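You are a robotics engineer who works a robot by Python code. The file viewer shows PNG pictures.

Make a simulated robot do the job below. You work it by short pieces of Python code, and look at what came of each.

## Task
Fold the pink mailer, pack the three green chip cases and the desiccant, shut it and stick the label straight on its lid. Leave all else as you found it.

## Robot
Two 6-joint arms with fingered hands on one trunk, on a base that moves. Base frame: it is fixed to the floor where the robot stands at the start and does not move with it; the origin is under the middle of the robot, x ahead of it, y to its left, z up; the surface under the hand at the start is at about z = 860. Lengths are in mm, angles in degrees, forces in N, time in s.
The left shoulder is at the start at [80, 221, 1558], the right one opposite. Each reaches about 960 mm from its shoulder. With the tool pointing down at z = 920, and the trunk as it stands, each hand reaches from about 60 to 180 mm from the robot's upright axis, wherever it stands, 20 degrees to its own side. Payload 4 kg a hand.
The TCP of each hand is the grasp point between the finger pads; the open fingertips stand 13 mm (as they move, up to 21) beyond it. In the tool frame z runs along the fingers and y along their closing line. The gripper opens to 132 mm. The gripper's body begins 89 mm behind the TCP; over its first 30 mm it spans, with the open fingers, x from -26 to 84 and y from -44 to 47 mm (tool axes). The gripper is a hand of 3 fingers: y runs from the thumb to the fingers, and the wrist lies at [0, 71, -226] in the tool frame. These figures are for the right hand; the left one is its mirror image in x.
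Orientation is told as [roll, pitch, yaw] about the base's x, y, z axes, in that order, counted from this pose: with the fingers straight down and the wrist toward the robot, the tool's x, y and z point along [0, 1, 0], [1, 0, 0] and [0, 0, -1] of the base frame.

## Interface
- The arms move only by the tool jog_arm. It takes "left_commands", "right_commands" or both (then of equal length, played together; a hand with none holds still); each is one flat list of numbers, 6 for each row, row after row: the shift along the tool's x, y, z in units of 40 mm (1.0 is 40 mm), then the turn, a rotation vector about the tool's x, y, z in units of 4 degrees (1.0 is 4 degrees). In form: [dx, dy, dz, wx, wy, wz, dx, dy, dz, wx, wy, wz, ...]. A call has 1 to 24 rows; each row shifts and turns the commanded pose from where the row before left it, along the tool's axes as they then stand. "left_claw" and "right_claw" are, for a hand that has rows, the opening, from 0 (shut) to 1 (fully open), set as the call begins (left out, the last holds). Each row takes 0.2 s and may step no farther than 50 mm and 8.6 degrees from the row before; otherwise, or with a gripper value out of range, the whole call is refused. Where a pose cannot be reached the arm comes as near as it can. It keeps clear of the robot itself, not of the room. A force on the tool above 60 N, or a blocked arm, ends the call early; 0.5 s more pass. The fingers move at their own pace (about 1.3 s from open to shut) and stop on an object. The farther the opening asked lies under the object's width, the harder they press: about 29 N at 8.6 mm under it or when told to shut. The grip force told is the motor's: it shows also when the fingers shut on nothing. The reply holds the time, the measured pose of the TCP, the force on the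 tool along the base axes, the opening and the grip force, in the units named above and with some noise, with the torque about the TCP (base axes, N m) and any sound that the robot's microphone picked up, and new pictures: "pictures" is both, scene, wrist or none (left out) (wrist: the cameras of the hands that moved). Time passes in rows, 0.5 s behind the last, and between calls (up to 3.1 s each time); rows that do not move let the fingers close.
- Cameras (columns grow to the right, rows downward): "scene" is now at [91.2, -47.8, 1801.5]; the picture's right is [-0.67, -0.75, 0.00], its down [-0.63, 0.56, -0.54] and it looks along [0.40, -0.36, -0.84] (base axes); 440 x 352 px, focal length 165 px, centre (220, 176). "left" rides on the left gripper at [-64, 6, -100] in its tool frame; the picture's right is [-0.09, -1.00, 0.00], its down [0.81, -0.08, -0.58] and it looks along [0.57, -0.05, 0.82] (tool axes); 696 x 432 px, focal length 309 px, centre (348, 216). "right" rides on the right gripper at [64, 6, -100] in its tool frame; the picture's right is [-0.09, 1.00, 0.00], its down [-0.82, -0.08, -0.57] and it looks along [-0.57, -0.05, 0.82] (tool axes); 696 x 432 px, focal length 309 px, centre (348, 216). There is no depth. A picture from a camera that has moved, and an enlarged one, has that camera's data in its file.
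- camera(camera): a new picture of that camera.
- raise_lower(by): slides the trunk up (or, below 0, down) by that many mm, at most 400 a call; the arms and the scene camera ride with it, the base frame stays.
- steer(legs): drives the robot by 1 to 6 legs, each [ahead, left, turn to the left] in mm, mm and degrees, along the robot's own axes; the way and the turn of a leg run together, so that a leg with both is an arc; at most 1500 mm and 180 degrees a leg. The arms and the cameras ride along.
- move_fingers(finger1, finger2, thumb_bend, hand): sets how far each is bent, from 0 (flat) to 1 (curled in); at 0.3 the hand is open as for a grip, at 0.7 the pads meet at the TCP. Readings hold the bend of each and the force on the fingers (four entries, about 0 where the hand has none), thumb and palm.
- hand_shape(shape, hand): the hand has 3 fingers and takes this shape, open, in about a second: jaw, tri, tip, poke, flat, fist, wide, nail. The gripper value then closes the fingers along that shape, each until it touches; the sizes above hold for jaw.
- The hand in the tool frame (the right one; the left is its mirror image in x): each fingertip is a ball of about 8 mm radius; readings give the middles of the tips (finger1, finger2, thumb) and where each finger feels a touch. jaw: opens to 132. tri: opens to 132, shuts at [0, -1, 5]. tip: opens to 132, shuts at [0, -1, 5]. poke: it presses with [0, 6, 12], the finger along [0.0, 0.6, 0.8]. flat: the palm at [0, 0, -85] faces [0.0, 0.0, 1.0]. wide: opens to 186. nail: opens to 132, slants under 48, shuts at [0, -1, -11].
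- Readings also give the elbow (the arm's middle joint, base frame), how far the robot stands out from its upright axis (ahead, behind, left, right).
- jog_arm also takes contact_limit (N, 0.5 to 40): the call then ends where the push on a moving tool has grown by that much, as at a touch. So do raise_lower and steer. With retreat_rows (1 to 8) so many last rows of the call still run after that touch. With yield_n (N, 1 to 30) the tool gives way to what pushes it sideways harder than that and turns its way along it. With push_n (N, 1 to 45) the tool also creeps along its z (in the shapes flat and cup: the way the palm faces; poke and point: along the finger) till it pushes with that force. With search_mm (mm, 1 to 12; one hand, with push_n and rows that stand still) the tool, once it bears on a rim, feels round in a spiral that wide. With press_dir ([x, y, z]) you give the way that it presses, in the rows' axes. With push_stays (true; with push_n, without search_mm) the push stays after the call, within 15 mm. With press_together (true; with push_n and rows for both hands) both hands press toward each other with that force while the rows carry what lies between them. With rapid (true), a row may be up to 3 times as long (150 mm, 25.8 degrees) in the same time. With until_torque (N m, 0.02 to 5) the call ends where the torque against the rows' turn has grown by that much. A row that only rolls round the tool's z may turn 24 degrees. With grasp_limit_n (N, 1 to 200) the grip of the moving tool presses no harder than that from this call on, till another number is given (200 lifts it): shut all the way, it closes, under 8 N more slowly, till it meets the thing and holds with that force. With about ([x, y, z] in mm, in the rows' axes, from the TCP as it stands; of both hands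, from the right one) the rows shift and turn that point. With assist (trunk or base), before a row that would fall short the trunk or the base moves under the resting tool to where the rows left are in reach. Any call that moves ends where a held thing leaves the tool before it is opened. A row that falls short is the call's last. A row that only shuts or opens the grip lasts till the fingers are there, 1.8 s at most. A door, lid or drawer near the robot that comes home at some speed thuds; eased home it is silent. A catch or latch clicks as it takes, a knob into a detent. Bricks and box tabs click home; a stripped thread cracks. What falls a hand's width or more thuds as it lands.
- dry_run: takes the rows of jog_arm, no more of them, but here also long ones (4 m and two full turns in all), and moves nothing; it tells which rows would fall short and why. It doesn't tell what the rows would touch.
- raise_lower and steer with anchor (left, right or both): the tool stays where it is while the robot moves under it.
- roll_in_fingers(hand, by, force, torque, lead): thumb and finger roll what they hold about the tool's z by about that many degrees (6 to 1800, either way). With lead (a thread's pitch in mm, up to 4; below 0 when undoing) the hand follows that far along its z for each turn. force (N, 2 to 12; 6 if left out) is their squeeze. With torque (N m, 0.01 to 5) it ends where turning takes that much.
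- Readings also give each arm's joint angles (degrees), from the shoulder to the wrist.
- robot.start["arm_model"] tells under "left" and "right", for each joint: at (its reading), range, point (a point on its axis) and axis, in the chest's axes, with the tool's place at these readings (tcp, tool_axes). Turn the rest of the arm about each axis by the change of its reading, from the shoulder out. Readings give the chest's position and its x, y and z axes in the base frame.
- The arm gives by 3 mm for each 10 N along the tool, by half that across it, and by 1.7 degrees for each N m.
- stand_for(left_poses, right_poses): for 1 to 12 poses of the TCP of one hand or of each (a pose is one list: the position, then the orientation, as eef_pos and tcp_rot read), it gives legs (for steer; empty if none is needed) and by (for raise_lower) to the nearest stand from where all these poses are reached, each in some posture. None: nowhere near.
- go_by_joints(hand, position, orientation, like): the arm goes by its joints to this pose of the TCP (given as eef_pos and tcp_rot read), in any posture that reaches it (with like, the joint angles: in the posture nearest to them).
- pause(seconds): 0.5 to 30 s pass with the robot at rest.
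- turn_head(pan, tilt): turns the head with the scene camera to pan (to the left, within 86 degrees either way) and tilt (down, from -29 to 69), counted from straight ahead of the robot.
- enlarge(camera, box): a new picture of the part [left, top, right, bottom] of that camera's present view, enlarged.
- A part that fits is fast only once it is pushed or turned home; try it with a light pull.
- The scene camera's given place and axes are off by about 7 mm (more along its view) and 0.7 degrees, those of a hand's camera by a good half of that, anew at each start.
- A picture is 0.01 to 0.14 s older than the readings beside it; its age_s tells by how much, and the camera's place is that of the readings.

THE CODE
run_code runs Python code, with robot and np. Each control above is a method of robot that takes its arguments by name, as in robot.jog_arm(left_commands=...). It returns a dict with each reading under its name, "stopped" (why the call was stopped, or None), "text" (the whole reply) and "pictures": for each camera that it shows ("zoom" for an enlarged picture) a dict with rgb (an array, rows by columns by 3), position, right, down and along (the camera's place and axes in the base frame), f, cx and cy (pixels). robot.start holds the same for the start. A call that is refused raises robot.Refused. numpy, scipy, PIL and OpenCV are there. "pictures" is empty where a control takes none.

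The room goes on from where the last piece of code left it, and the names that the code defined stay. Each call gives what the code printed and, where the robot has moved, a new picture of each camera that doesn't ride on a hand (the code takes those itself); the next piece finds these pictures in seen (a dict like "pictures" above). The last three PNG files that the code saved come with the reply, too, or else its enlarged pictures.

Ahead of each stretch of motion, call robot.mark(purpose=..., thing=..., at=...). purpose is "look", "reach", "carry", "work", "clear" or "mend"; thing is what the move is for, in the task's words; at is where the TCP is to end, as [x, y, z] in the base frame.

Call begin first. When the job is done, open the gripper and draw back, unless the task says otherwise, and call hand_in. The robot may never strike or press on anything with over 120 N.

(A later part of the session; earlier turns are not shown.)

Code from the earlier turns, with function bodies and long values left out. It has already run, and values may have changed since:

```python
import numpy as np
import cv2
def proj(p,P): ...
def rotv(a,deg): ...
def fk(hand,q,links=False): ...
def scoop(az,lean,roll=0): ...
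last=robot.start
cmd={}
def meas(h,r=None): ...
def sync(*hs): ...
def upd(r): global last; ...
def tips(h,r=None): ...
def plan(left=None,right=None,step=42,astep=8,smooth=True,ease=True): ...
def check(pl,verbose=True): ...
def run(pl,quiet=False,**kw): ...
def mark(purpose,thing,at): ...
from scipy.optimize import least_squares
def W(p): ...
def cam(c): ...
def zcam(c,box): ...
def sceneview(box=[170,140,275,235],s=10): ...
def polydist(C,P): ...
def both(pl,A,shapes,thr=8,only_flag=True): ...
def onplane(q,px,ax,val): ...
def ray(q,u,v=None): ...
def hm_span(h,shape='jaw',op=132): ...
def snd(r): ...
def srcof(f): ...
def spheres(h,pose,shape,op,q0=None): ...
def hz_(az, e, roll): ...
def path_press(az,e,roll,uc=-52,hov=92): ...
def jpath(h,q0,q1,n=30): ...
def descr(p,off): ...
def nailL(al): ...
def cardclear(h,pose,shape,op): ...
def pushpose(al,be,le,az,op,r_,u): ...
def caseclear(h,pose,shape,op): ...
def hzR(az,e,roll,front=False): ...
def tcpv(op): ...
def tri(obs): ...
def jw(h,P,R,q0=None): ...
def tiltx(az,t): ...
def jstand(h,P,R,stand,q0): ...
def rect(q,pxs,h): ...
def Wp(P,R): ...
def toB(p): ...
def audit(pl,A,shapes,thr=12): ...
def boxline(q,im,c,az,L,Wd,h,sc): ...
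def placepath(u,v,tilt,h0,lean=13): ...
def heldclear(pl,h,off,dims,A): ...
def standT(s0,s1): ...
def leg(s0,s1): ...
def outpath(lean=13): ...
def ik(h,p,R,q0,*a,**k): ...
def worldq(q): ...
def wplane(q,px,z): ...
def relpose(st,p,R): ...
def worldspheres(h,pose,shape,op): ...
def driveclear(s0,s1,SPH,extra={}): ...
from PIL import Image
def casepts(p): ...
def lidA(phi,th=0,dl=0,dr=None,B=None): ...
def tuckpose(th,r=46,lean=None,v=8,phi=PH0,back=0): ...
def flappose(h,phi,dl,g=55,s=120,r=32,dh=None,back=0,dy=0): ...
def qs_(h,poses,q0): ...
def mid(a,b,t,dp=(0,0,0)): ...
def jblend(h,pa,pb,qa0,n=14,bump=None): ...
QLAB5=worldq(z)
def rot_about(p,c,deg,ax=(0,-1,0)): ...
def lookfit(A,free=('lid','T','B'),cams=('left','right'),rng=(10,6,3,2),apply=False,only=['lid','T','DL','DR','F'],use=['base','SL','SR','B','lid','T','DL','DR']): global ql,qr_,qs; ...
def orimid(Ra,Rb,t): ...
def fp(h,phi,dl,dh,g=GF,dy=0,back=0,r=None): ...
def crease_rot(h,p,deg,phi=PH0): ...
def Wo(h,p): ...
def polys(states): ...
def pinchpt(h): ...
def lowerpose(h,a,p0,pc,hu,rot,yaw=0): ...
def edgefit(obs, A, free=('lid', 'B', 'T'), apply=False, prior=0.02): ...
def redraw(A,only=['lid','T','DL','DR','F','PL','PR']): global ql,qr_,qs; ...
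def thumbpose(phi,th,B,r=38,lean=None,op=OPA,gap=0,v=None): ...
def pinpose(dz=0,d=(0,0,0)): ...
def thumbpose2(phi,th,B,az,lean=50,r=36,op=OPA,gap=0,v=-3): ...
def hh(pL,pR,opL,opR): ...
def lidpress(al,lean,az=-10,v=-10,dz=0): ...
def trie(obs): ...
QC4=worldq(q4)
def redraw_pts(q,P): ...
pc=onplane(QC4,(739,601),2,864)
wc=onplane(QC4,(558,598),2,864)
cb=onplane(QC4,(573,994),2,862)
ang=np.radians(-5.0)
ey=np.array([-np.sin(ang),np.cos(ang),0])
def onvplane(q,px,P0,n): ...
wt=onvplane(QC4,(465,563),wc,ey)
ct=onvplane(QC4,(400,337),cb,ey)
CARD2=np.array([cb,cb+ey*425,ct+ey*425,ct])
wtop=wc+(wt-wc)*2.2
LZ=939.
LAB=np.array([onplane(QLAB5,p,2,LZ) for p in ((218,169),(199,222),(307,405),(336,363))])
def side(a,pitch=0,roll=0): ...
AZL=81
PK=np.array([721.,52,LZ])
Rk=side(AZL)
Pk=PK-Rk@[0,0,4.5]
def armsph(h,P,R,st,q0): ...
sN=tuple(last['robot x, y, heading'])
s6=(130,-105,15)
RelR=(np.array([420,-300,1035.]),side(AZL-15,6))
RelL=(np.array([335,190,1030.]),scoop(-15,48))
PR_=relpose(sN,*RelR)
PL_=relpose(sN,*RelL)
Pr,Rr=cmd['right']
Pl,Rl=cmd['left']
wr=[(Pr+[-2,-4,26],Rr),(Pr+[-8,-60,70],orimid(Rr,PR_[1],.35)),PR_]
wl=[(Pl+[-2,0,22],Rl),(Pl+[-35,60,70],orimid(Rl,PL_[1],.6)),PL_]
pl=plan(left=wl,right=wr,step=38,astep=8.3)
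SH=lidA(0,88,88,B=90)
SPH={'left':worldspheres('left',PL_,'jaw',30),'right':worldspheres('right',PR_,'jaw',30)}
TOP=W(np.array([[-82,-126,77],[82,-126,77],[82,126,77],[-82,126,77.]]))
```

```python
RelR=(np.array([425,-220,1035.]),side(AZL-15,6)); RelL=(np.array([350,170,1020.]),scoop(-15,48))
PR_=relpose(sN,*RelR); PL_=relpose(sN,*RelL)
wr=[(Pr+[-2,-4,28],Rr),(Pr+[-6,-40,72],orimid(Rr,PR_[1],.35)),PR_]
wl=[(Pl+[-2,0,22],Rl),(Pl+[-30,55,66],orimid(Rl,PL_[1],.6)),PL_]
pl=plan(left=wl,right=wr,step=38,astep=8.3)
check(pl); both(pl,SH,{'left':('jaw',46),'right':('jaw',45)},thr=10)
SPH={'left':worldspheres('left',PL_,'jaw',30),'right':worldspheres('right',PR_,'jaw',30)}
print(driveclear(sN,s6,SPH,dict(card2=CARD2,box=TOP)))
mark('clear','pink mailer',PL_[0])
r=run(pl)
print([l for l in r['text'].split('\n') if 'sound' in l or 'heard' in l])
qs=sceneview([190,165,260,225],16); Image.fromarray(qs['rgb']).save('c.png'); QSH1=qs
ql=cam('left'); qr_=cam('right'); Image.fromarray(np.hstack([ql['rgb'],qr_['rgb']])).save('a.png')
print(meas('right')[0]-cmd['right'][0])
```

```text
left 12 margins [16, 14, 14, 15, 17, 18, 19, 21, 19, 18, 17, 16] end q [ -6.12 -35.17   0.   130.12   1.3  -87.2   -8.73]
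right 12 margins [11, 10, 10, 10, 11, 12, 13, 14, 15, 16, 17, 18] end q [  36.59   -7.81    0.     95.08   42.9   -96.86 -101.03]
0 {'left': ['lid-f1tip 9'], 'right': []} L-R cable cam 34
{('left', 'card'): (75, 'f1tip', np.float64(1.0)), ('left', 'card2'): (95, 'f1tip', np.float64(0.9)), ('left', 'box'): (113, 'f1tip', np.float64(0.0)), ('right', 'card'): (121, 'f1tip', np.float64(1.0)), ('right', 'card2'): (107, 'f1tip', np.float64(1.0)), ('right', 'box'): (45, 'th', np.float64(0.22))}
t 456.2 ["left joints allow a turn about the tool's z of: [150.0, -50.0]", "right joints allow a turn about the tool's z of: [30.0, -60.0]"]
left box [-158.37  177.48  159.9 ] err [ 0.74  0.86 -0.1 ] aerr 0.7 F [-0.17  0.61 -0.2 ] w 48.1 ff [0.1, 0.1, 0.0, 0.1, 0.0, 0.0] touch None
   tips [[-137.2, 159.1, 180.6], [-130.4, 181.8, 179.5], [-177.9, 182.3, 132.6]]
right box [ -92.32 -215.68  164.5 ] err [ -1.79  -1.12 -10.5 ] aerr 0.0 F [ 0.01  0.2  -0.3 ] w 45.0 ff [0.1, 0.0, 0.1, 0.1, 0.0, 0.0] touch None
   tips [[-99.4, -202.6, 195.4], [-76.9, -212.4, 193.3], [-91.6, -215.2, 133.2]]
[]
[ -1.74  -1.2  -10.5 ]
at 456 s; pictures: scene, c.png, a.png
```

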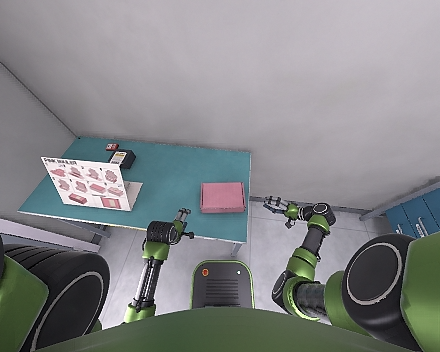

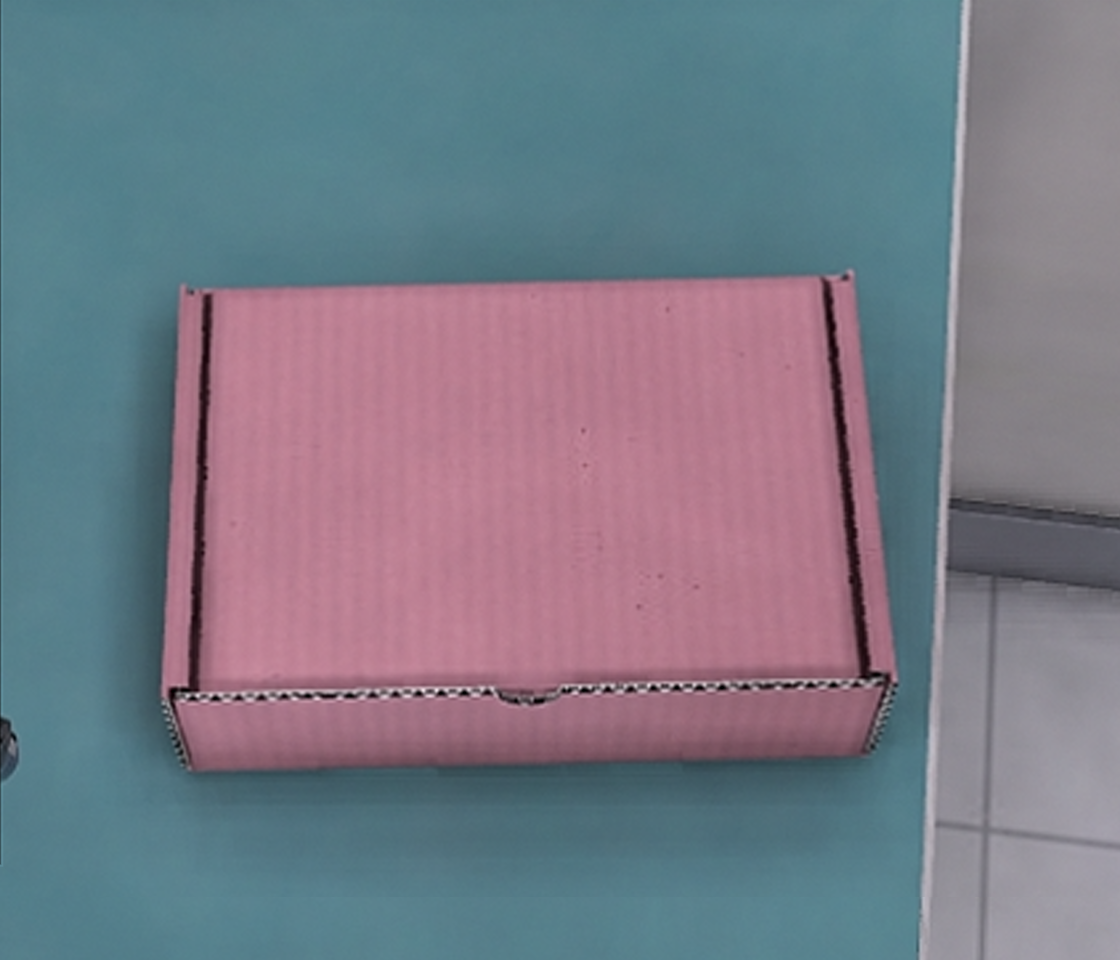

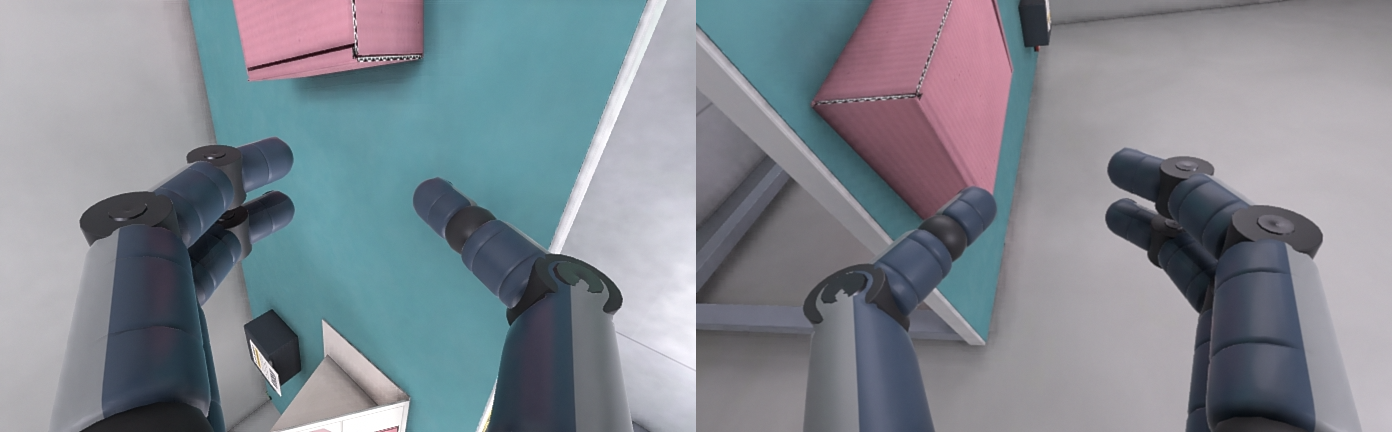

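```python
sync()
z=zcam('left',[225,295,425,432]); QLAB6=worldq(z); Image.fromarray(z['rgb']).save('b.png')
s5m=(28,-370,5)
SPH={'left':worldspheres('left',cmd['left'],'jaw',48),'right':worldspheres('right',cmd['right'],'jaw',45)}
print(driveclear(sN,s5m,SPH,dict(card2=CARD2,box=TOP)))
legs=[leg(sN,s5m),leg(s5m,s6)]; print(legs)
fw,bw=standT(sN,s6)
mark('reach','label',fw(cmd['right'])[0])
r=upd(robot.steer(legs=legs)); print(r['stopped'], r['robot x, y, heading']); sync()
print(cmd['left'][0],cmd['right'][0])
q=sceneview([150,120,340,250],6); Image.fromarray(q['rgb']).save('a.png')
```

```text
{('left', 'card'): (140, 'f2tip', np.float64(1.0)), ('left', 'card2'): (150, 'f2tip', np.float64(1.0)), ('left', 'box'): (114, 'f1tip', np.float64(0.0)), ('right', 'card'): (463, 'f1tip', np.float64(1.0)), ('right', 'card2'): (457, 'f1tip', np.float64(1.0)), ('right', 'box'): (33, 'th', np.float64(1.0))}
[[24.8, 252.7, 3.3], [146.7, 243.6, 10.0]]
None [128.2, -88.3, 14.7]
[ 424.6  168.6 1017.7] [ 595.  -191.3 1025.1]
at 460 s; pictures: scene, b.png, a.png
```

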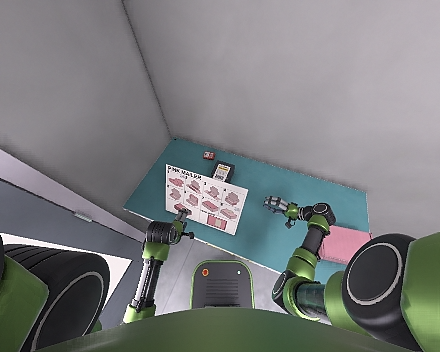

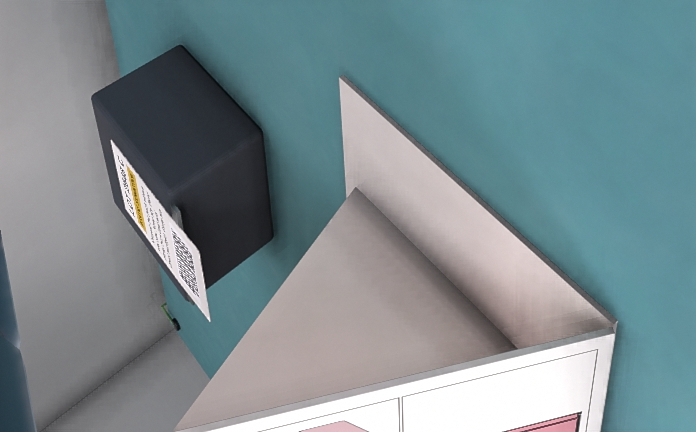

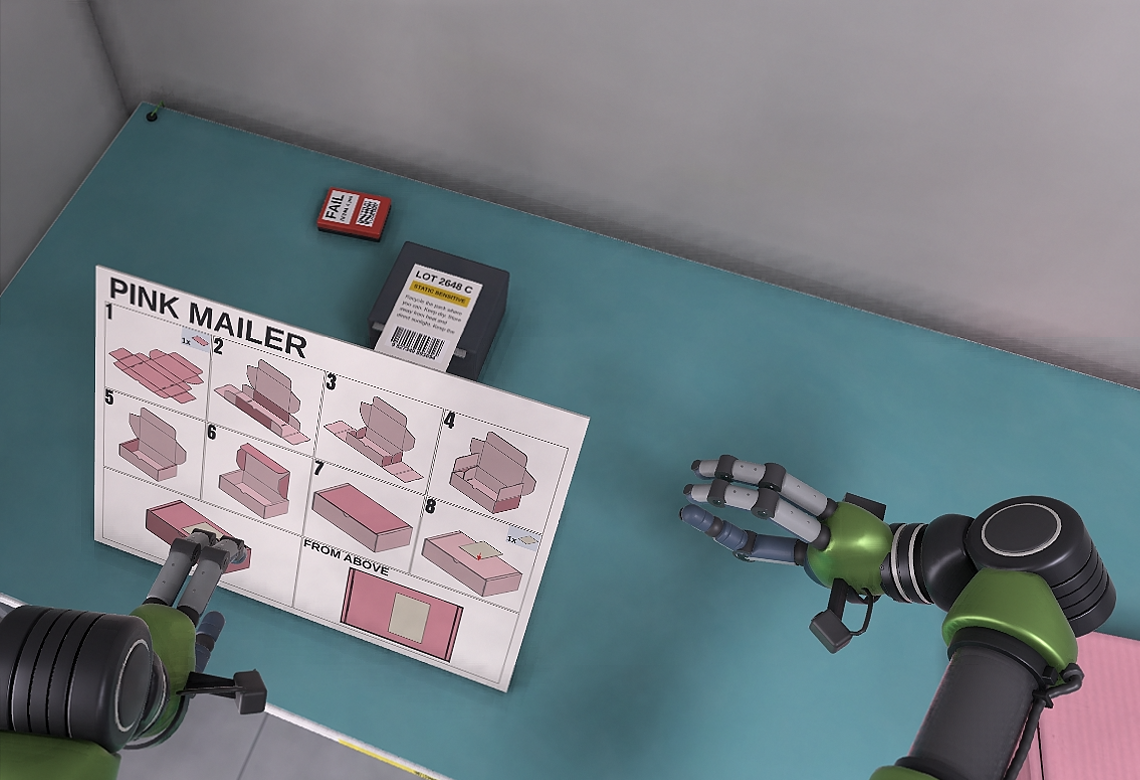

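```python
q7=sceneview([207,156,241,186],32); Q7=worldq(q7); Image.fromarray(q7['rgb']).save('a.png')
qr_=cam('right'); Q8=worldq(qr_); im=cv2.resize(qr_['rgb'],None,fx=2,fy=2,interpolation=cv2.INTER_CUBIC)
uv=proj(Q8,LAB)[0]; print(uv.round()); cv2.polylines(im,[np.round(uv*2).astype(np.int32)],True,(255,255,0),1,cv2.LINE_AA); Image.fromarray(im).save('b.png')
print(proj(Q7,LAB)[0].round())
Qs=worldq(q); print(proj(Qs,CARD2)[0].round())
```

```text
[[321. 214.]
 [329. 185.]
 [317. 119.]
 [307. 142.]]
[[787. 379.]
 [423. 269.]
 [229. 730.]
 [598. 852.]]
[[511. 690.]
 [ 97. 537.]
 [ 98. 262.]
 [596. 418.]]
at 460 s; pictures: a.png, b.png
```

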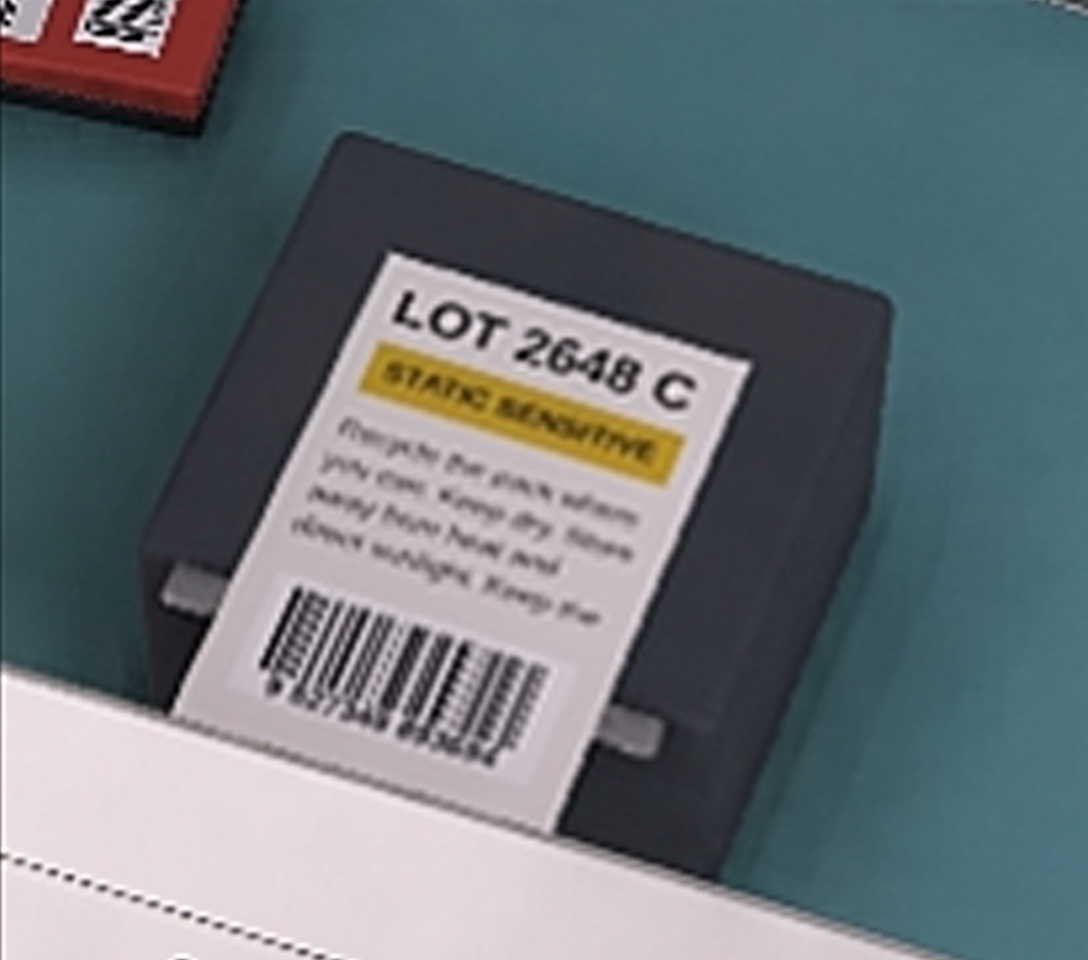

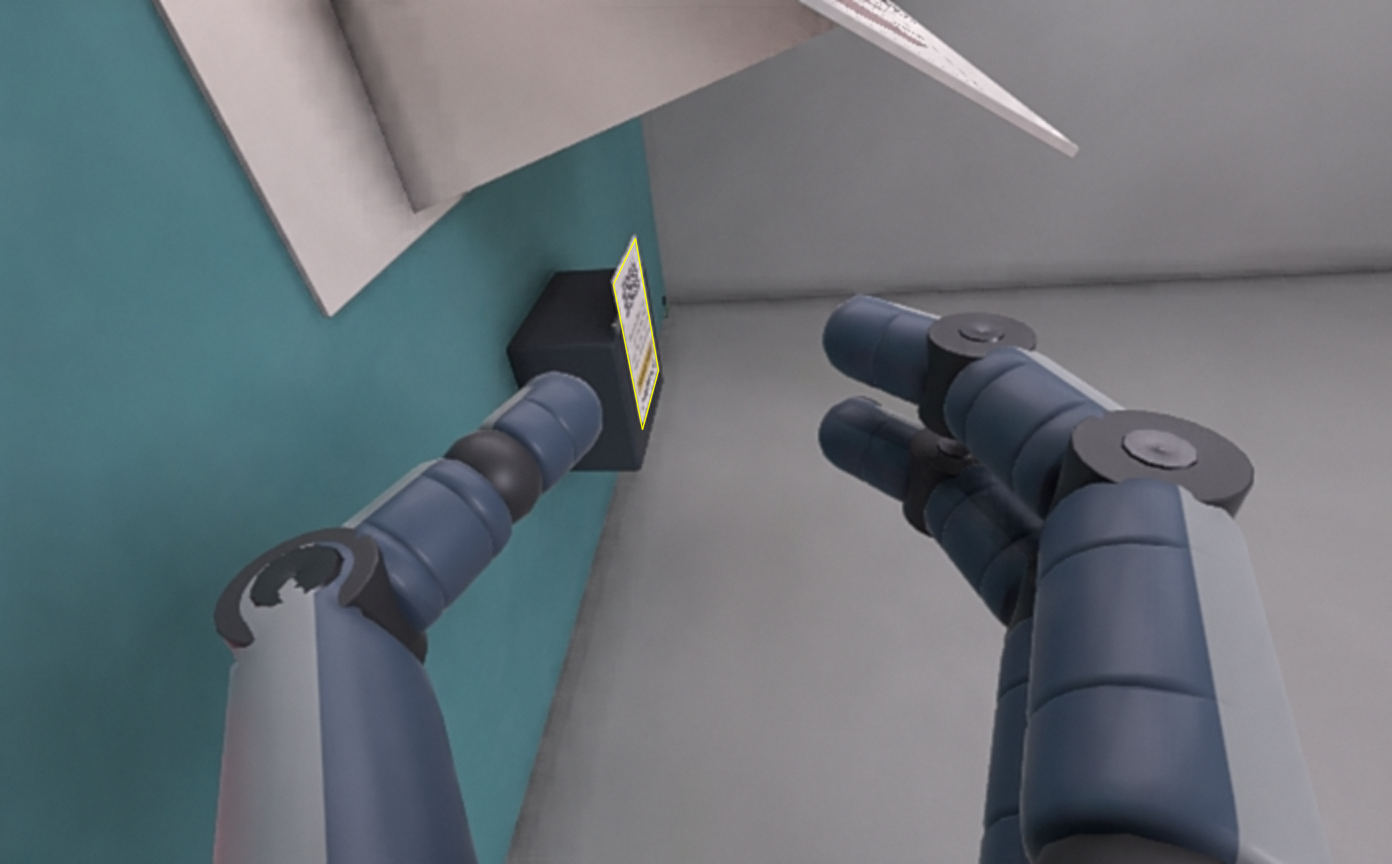

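```python
z=zcam('right',[235,110,405,240]); Q9=worldq(z); im=cv2.resize(z['rgb'],None,fx=2,fy=2,interpolation=cv2.INTER_CUBIC); Image.fromarray(im).save('a.png'); print(z['rgb'].shape)
```

```text
(432, 696, 3)
at 460 s; pictures: a.png
```

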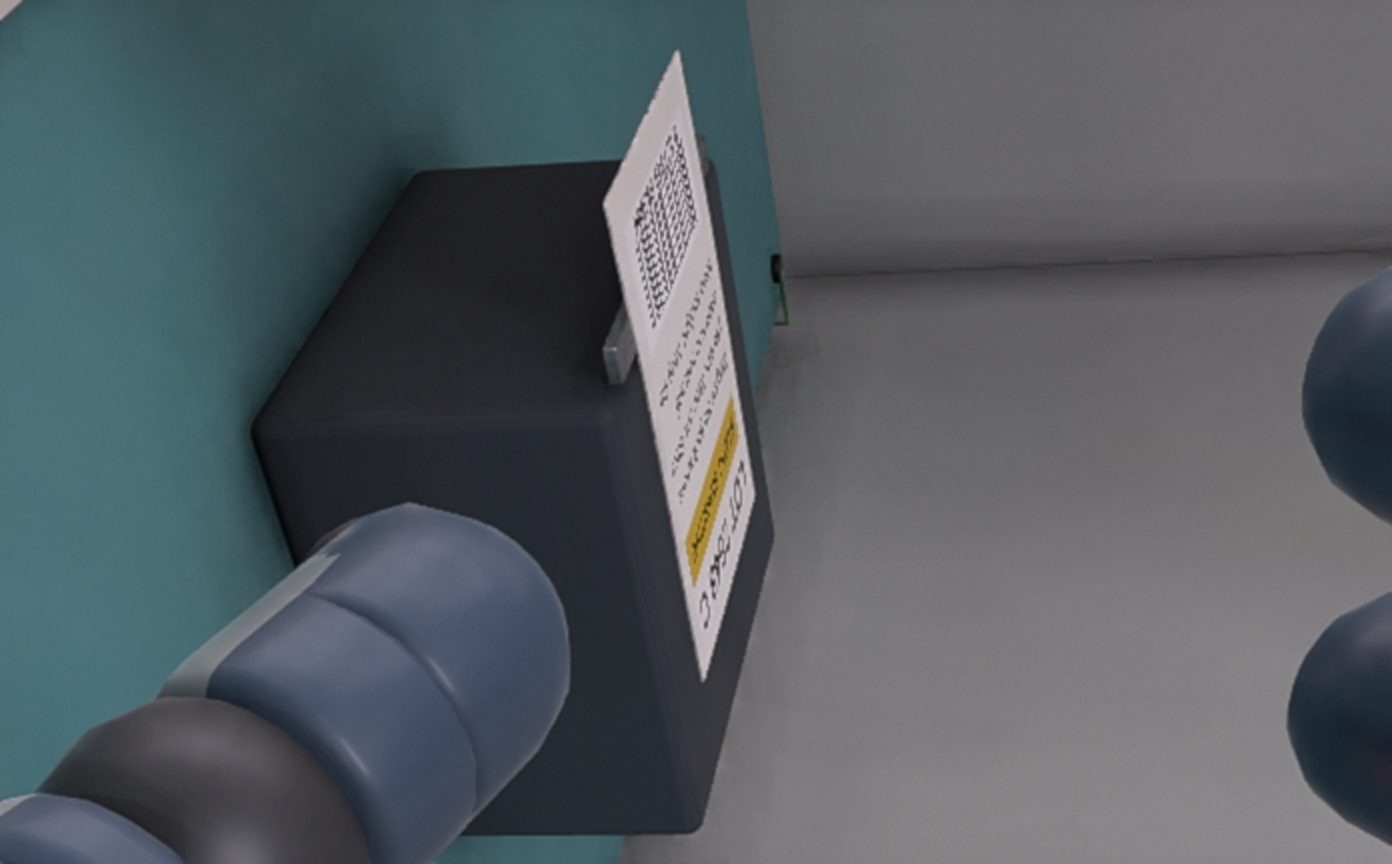

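```python
LL,LW=114.3,76.2
LC=np.array([[LL/2,-LW/2,0],[LL/2,LW/2,0],[-LL/2,LW/2,0],[-LL/2,-LW/2,0]])  # BR,BL,FL,FR
def labpts(x): return LC@(rotv([0,0,1],x[3])@rotv([0,1,0],x[4])@rotv([1,0,0],x[5])).T+x[:3]
def labfit(obs,x0,flat=True):
    def res(x):
        P=labpts(x); o=[]
        for q,i,px in obs:
            o_,d=ray(q,np.array(px,float)); d=d/np.linalg.norm(d)
            if isinstance(i,tuple): n=np.cross(d,P[i[1]]-P[i[0]]); o.append((P[i[0]]-o_)@n/np.linalg.norm(n))
            else: e=P[i]-o_; o+=list(e-d*(e@d))
        return np.r_[o,x[4:]*(100 if flat else 0.001)]
    s=least_squares(res,x0); print(s.x.round(1),'res',s.fun[:-2].round(1)); return s.x
obs9=[(Q9,0,(703/2,683/2)),(Q9,1,(756/2,495/2)),(Q9,2,(678/2,49/2)),(Q9,3,(602/2,204/2))]
obs7=[(Q7,0,(754,361)),(Q7,1,(388,251)),(Q7,(0,3),(556,830)),(Q7,(1,2),(173,712))]
x0=np.r_[LAB.mean(0),-5,0,0]
labfit(obs9,x0); XL=labfit(obs9+obs7,x0); LAB=labpts(XL); print(LAB.round(1))
print('bar',trie([(Q9,(616/2,347/2)),(Q7,(656,752))]),trie([(Q9,(622/2,382/2)),(Q7,(665,717))]))
print('disp FR bottom',onplane(Q9,(251/2,432/2),2,862).round(1))
print('wedge',onplane(Q8,(414/2,211/2),2,864).round(1),'plate',onplane(Q8,(329/2,316/2),2,862).round(1))
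print('card top',trie([(Q8,(1076/2,151/2)),(Qs,(590,417))]))
```

```text
[768.8  84.9 936.4  -5.7  -0.    0. ] res [ 0.2 -0.2 -0.2 -0.2 -0.  -0.7 -0.2  0.1  0.1  0.2  0.1  0.8]
[768.4  84.5 936.5  -5.6  -0.    0. ] res [ 0.1 -0.2 -0.3 -0.4  0.1 -0.8 -0.4  0.2  0.   0.1  0.2  0.7  0.2  0.3  0.1  0.4 -0.4  0.2  0.  -0.1]
[[821.6  41.  936.5]
 [829.  116.8 936.5]
 [715.3 128.  936.5]
 [707.8  52.2 936.5]]
bar (array([729.8,  38.1, 936.4]), [0.2, 0.2]) (array([738.1,  38.3, 935.8]), [0.2, 0.2])
disp FR bottom [741.3  30.9 862. ]
wedge [630.8  -4.1 864. ] plate [635.3 -86.5 862. ]
card top (array([ 592.7,  -85.3, 1125. ]), [0.1, 0.1])
at 460 s; pictures: none, as the robot has not moved
```

```python
def labframe(x): return rotv([0,0,1],x[3])
def pickpose(x,a=16,b=13,back=0,dz=0):
    Rl=labframe(x); C=x[:3]+Rl@[-LL/2+a,-LW/2+b,dz]; R=side(x[3]+90-4.5); return (C-R@[0,0,4.5+back],R)
wc=np.array([631,-4,864.]); wtop=wc+np.array([-21,2,67])*2.5
WEDGE=np.array([wc,wc+ey*270,wtop+ey*270,wtop]); WSIDE=np.array([wc,wtop,wtop+[-30,3,0],wc+[-170,15,0]])
CARD2=CARD2+[-1,5,0]
d0=np.array([739.5,28,0]); ex=labframe(XL)[:,0]; ey=labframe(XL)[:,1]
DFRONT=np.array([d0+[0,0,860],d0+ey*120+[0,0,860],d0+ey*120+[0,0,935.5],d0+[0,0,935.5]]); DSIDE=np.array([d0+[0,0,860],d0+ex*112+[0,0,860],d0+ex*112+[0,0,935.5],d0+[0,0,935.5]])
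def obst(pl,op,h='right'):
    out=[]
    for p in pl[h]:
        n_,C_,r_=worldspheres(h,p,'jaw',op); row=[]
        for k,Q in dict(card=CARD2,wedge=WEDGE,wside=WSIDE,dfront=DFRONT,dside=DSIDE).items():
            d=polydist(C_,Q)-r_; i=d.argmin()
            if d[i]<40: row.append('%s-%s %d'%(k,n_[i],d[i]))
        print(p[0].round(),row,'low',round((C_[:,2]-r_).min()))
pp=pickpose(XL,back=42)
pl=plan(right=[(np.array([672,-110,975.]),orimid(cmd['right'][1],pp[1],.7)),pp],step=38)
check({'right':pl['right']+[pickpose(XL)]}); obst({'right':pl['right']+[pickpose(XL,back=20),pickpose(XL)]},26)
mark('reach','label',pickpose(XL)[0])
r=run(pl,right_claw=26/132); print(meas('right')[0]-cmd['right'][0])
qr_=cam('right'); Q10=worldq(qr_); im=cv2.resize(qr_['rgb'],None,fx=2,fy=2,interpolation=cv2.INTER_CUBIC)
uv=proj(Q10,LAB)[0]; print(uv.round(1)*2); cv2.polylines(im,[np.round(uv*2).astype(np.int32)],True,(255,255,0),1,cv2.LINE_AA); Image.fromarray(im).save('b.png')
```

```text
right 10 margins [21, 27, 32, 37, 42, 48, 48, 42, 39, 32] end q [  -0.98   22.06    0.     34.44   62.93  -50.68 -103.97]
[ 609. -181. 1017.] [] low 964
[ 632. -161. 1002.] [] low 949
[ 653. -138.  989.] [] low 934
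[ 671. -112.  976.] [] low 921
[686. -83. 964.] [] low 909
[698. -53. 954.] [] low 898
[709. -21. 945.] [] low 889
[715.   5. 939.] ['dfront-thtip 22', 'dside-thtip 22'] low 883
[717.  18. 936.] ['dfront-thtip 14', 'dside-thtip 14'] low 880
[721.  39. 936.] ['wedge-cam 36', 'wside-cam 36', 'dfront-thtip 11', 'dside-th 11'] low 880
[724.  59. 936.] ['wedge-cam 23', 'wside-cam 23', 'dfront-thtip 9', 'dside-th 10'] low 880
t 462.6 ["right joints allow a turn about the tool's z of: [30.0, -50.0]"]
right box [216.06 620.8   76.6 ] err [ 0.26 -0.22  0.11] aerr 0.2 F [-0.2  -0.09  0.2 ] w 25.8 ff [0.1, 0.0, 0.0, 0.0, 0.1, 0.0] touch None
   tips [[206.5, 628.2, 98.1], [228.5, 623.2, 97.3], [216.9, 625.3, 54.3]]
[ 0.27 -0.21  0.11]
[[732.2 590.2]
 [722.8 444. ]
 [698.  173.6]
 [702.  281.6]]
at 463 s; pictures: scene, b.png
```

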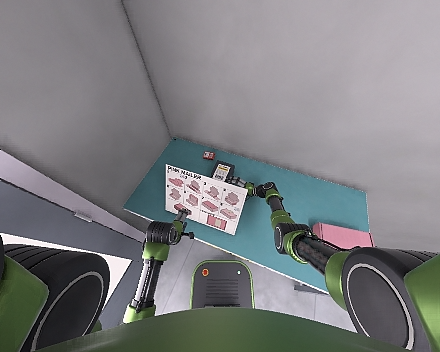

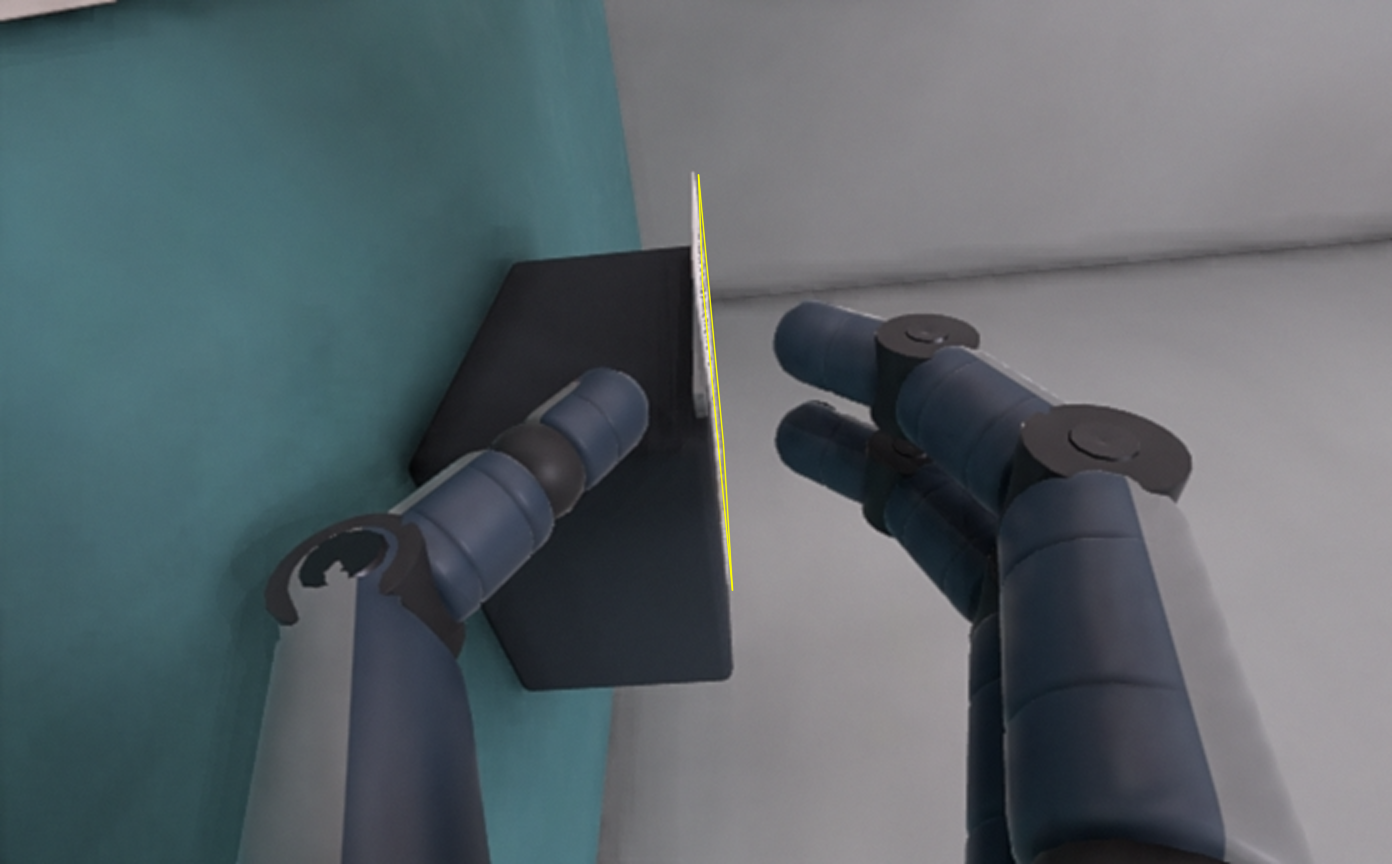

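```python
z=zcam('right',[290,75,420,215]); Q11=worldq(z); im=cv2.resize(z['rgb'],None,fx=2,fy=2,interpolation=cv2.INTER_CUBIC)
uv=proj(Q11,LAB)[0]; print(uv.round(1)*2)
for p in uv: cv2.circle(im,tuple(int(x) for x in p*2),4,(255,255,0),1)
Image.fromarray(im).save('a.png')
```

```text
[[ 764.6 1358. ]
 [ 735.4  907.4]
 [ 659.2   72.6]
 [ 671.4  406.2]]
at 463 s; pictures: a.png
```

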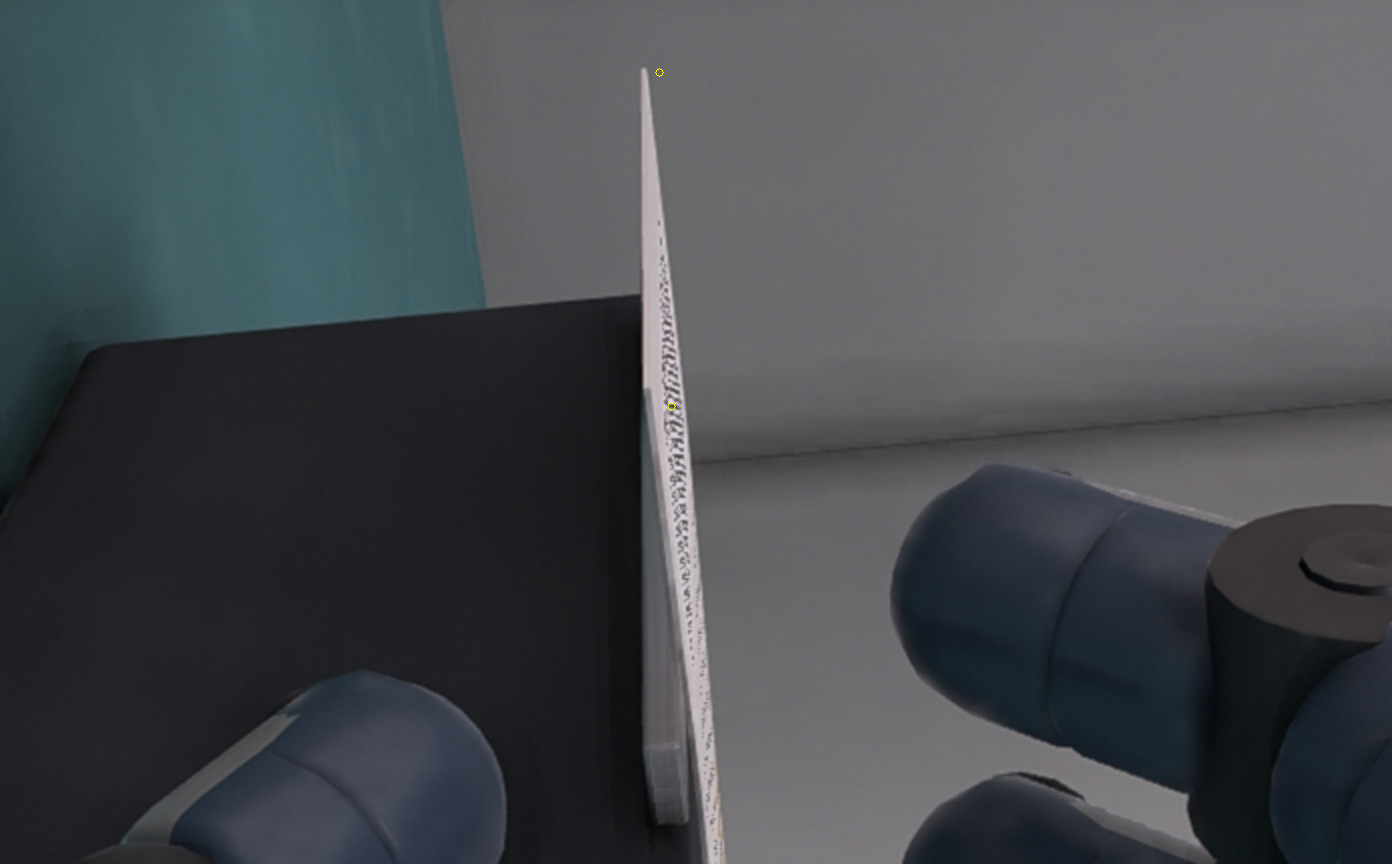

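```python
obs11=[(Q11,2,(644/2,68/2)),(Q11,3,(649/2,388/2)),(Q11,(0,3),(708/2,860/2)),(Q11,(1,2),(722/2,860/2)),(Q10,0,(731/2,588/2))]
labfit(obs11+obs9,XL,flat=False)
X2=labfit(obs11*3+obs9+obs7,XL,flat=False); print(labpts(X2).round(1))
print('FR',trie([(Q11,(649/2,388/2)),(Q9,(602/2,204/2))]),'bar',trie([(Q11,(681/2,744/2)),(Q9,(616/2,347/2))]),trie([(Q11,(681/2,744/2)),(Q7,(656,752))]))
```

```text
[769.3  86.3 935.7  -6.2  -0.5   0. ] res [ 0.9 -0.3  0.3  0.6 -0.3  0.3 -0.2  1.  -0.1  0.1  0.1 -0.3  0.2 -0.3 -0.2 -0.  -0.7 -0.3 -0.  -0.6 -0.6  0.4  0.1]
[768.2  85.1 935.6  -6.   -0.5  -0.2] res [ 0.2 -0.1  0.1  0.5 -0.3  0.3 -0.1  0.7  0.1 -0.2  0.1  0.2 -0.1  0.1  0.5 -0.3  0.3 -0.1  0.7  0.1 -0.2  0.1  0.2 -0.1  0.1  0.5 -0.3  0.3 -0.1  0.7  0.1 -0.2  0.1 -0.3  0.1 -0.6 -0.5  0.1 -1.2
 -0.8  0.1 -1.2 -0.8  0.4 -0.3 -0.3  0.5 -0.2  0.1 -0.3 -0.   0.6  0.3]
[[821.   41.2 936.2]
 [829.  117.  936. ]
 [715.3 128.9 935. ]
 [707.4  53.1 935.3]]
FR (array([708.9,  55.5, 934.8]), [0.7, 0.7]) bar (array([734. ,  44.5, 934.6]), [0.4, 0.4]) (array([729.5,  38.8, 935.3]), [0.8, 0.8])
at 463 s; pictures: none, as the robot has not moved
```

```python
XL=np.r_[X2[:2],935.4,-5.9,0,0]; LAB=labpts(XL)
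pk=pickpose(XL,a=16,b=14); err=np.array([0.3,-0.2,0.1])
pl=plan(right=[(pk[0]-err,pk[1])],step=16,ease=False)
r=run(pl); Rl=labframe(XL)
print([(Rl.T@(np.array(t)-LAB[3])).round(1) for t in tips('right')], meas('right')[0]-pk[0])
qr_=cam('right'); Q12=worldq(qr_); im=cv2.resize(qr_['rgb'],None,fx=2,fy=2,interpolation=cv2.INTER_CUBIC)
for p in proj(Q12,LAB)[0]: cv2.circle(im,tuple(int(x) for x in p*2),4,(255,255,0),1)
Image.fromarray(im).save('b.png')
q7=sceneview([207,160,247,195],26); Image.fromarray(q7['rgb']).save('a.png')
```

```text
t 463.7 ["right joints allow a turn about the tool's z of: [20.0, -40.0]"]
right box [225.76 661.69  75.  ] err [ 1.16 -2.24 -0.3 ] aerr 0.1 F [ 0.52  0.48 -0.6 ] w 25.8 ff [0.0, 0.1, 0.0, 0.0, 0.1, 0.0] touch None
   tips [[216.2, 669.1, 96.5], [238.2, 664.0, 95.7], [226.7, 666.2, 52.7]]
[array([ 6.3, 13.6, 21.1]), array([28.8, 11.8, 20.3]), array([ 17. ,  12.2, -22.7])] [ 0.96 -1.98 -0.4 ]
at 464 s; pictures: scene, b.png, a.png
```

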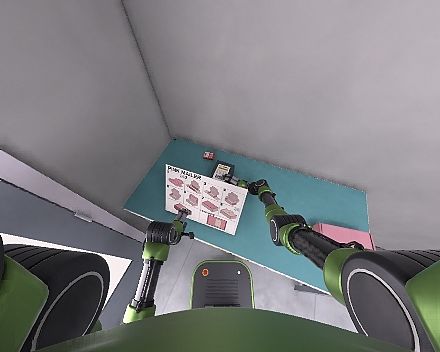

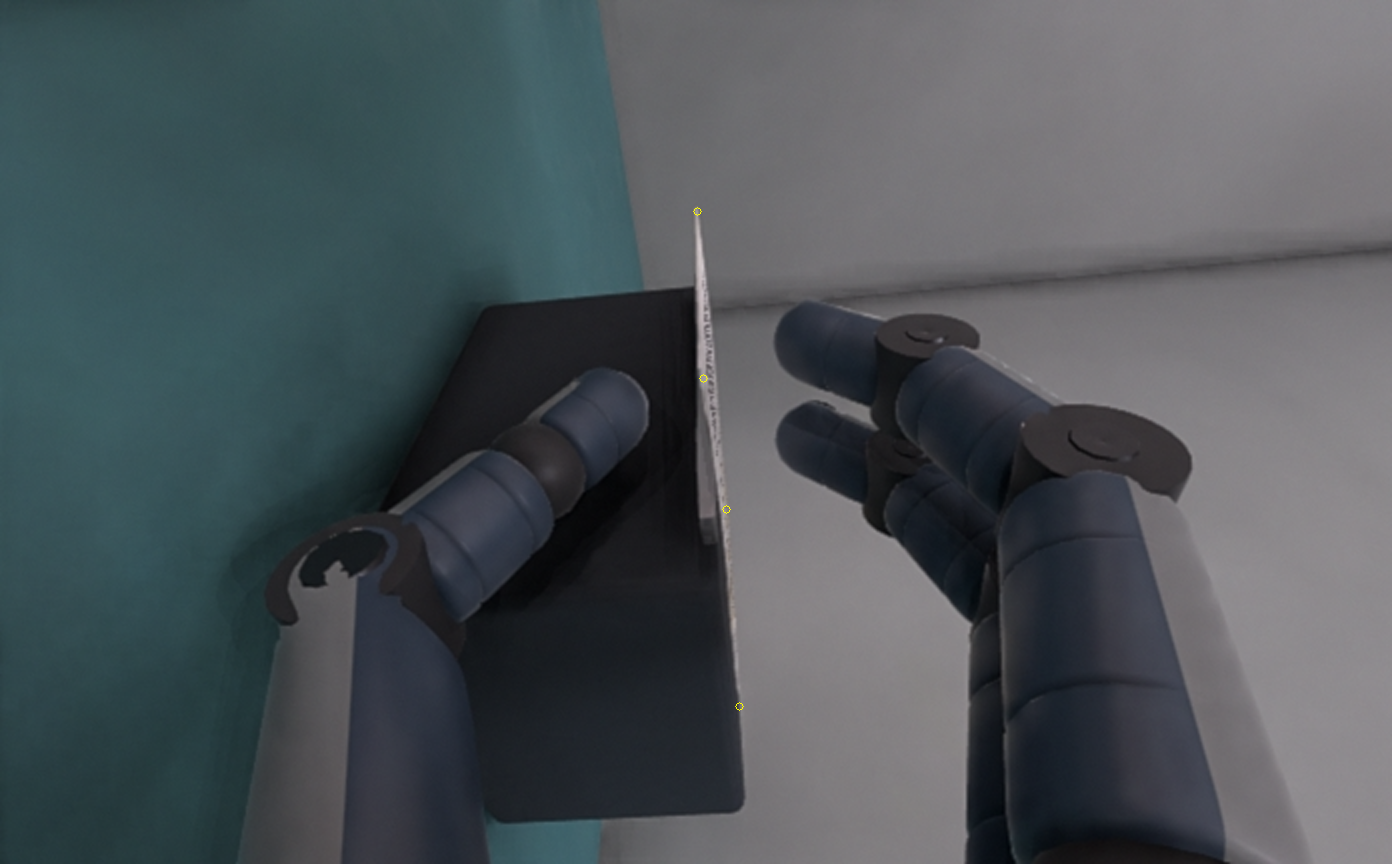

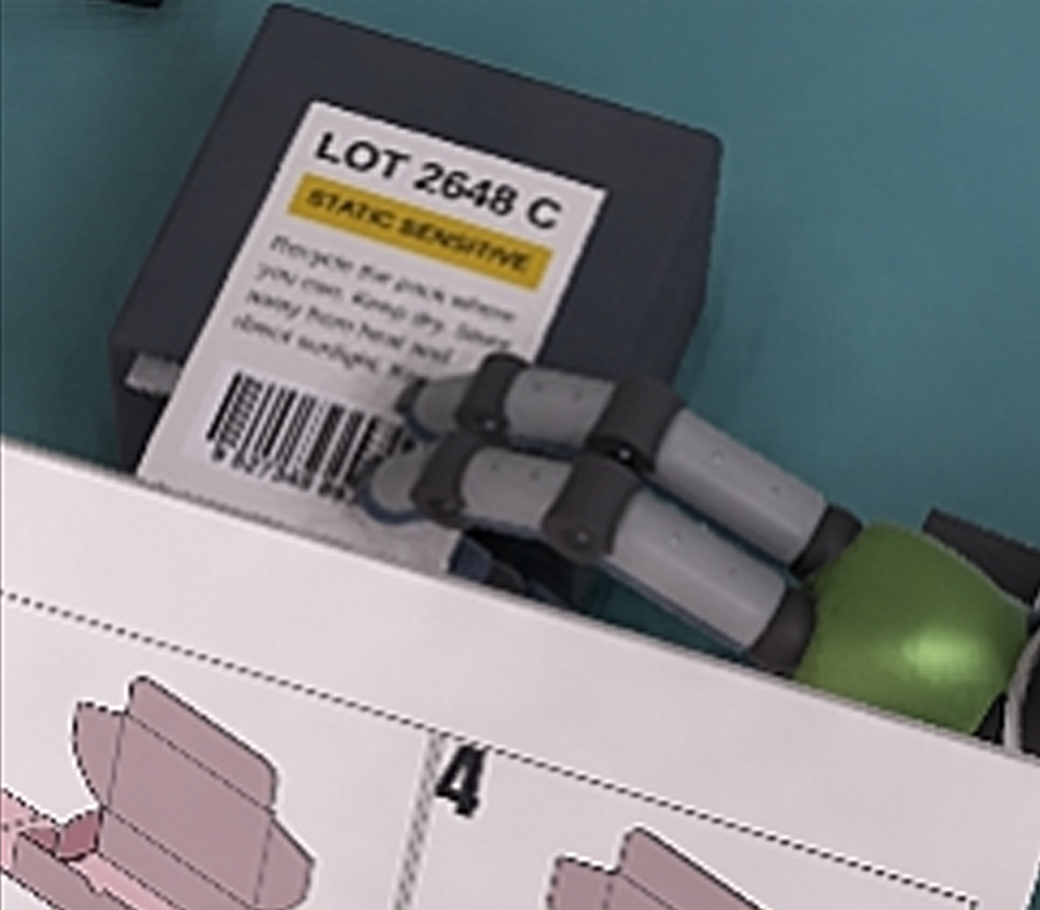

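```python
P,R=cmd['right']; P=P+Rl@[-1.2,2.8,0.3]
r=run({'right':[(P,R)]*5},right_claw=0,grasp_limit_n=10)
print([(Rl.T@(np.array(t)-LAB[3])).round(1) for t in tips('right')],r['right_bend'],r['right_finger_force'],r['right_fingertips'])
qr_=cam('right'); Q12=worldq(qr_); im=cv2.resize(qr_['rgb'],None,fx=2,fy=2,interpolation=cv2.INTER_CUBIC)
for p in proj(Q12,LAB)[0]: cv2.circle(im,tuple(int(x) for x in p*2),4,(255,255,0),1)
Image.fromarray(im).save('b.png')
```

```text
t 465.3 ["right joints allow a turn about the tool's z of: [20.0, -40.0]"]
right box [224.45 665.96  76.5 ] err [ 0.62 -0.92  0.9 ] aerr 0.1 F [-0.07  0.13  0.  ] w 0.0 ff [4.0, 3.7, 0.0, 0.0, 6.2, 0.0] touch [[11.0, 0.1, 5.3], [-11.9, 0.7, 4.0], [0.5, 0.3, 4.0]]
   tips [[214.3, 673.0, 83.7], [237.0, 668.3, 83.8], [225.5, 668.9, 70.6]]
[array([ 3.8, 17.2,  8.3]), array([27. , 15.8,  8.4]), array([15.5, 14.7, -4.8])] [0.71, 0.71, 0.71] 9.8 [[11.5, 7.2, 4.6], [-11.7, 7.3, 5.1], [-0.4, -5.9, 3.1]]
at 465 s; pictures: scene, b.png
```

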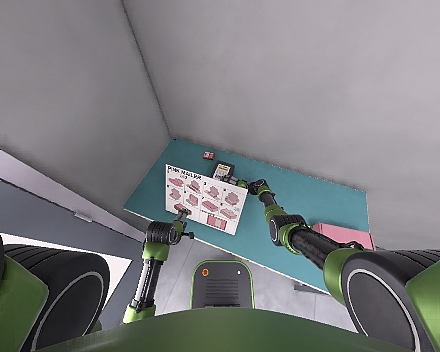

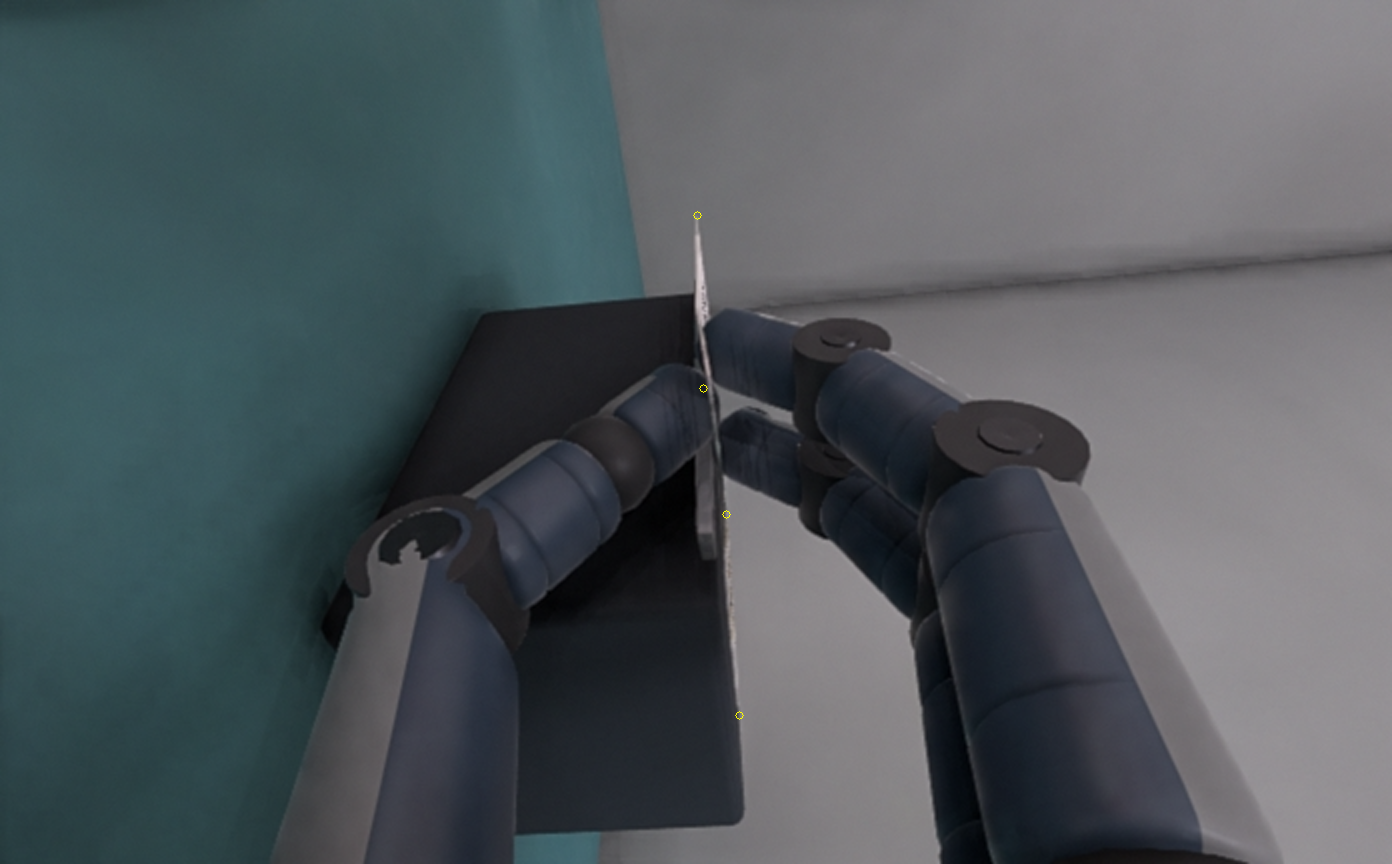

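```python
P,R=cmd['right']
mark('carry','label',P+Rl@[-20,0,35])
pl={'right':[(P+Rl@np.array(d,float),R) for d in ((-1,0,4),(-3,0,9),(-6,0,15),(-10,0,22),(-10,0,22),(-10,0,22))]}
r=run(pl,contact_limit=5); print(r['right_torque'],[l for l in r['text'].split('\n') if 'sound' in l or 'heard' in l])
qr_=cam('right'); Q12=worldq(qr_); im=cv2.resize(qr_['rgb'],None,fx=2,fy=2,interpolation=cv2.INTER_CUBIC); Image.fromarray(im).save('b.png')
q7=sceneview([207,160,247,195],26); Image.fromarray(q7['rgb']).save('a.png')
```

```text
t 466.9 ["right joints allow a turn about the tool's z of: [40.0, -50.0]"]
right box [213.5  667.16  98.3 ] err [-0.45 -1.2   0.7 ] aerr 0.2 F [-0.42 -0.11  0.02] w 0.0 ff [4.4, 4.1, 0.0, 0.0, 8.1, 0.0] touch [[11.0, -0.9, 4.0], [-12.3, 0.8, 3.8], [0.1, -0.5, 3.5]]
   tips [[203.4, 674.2, 105.5], [226.1, 669.5, 105.6], [213.6, 670.4, 91.6]]
[0.03, 0.0, 0.02] []
at 467 s; pictures: scene, b.png, a.png
```

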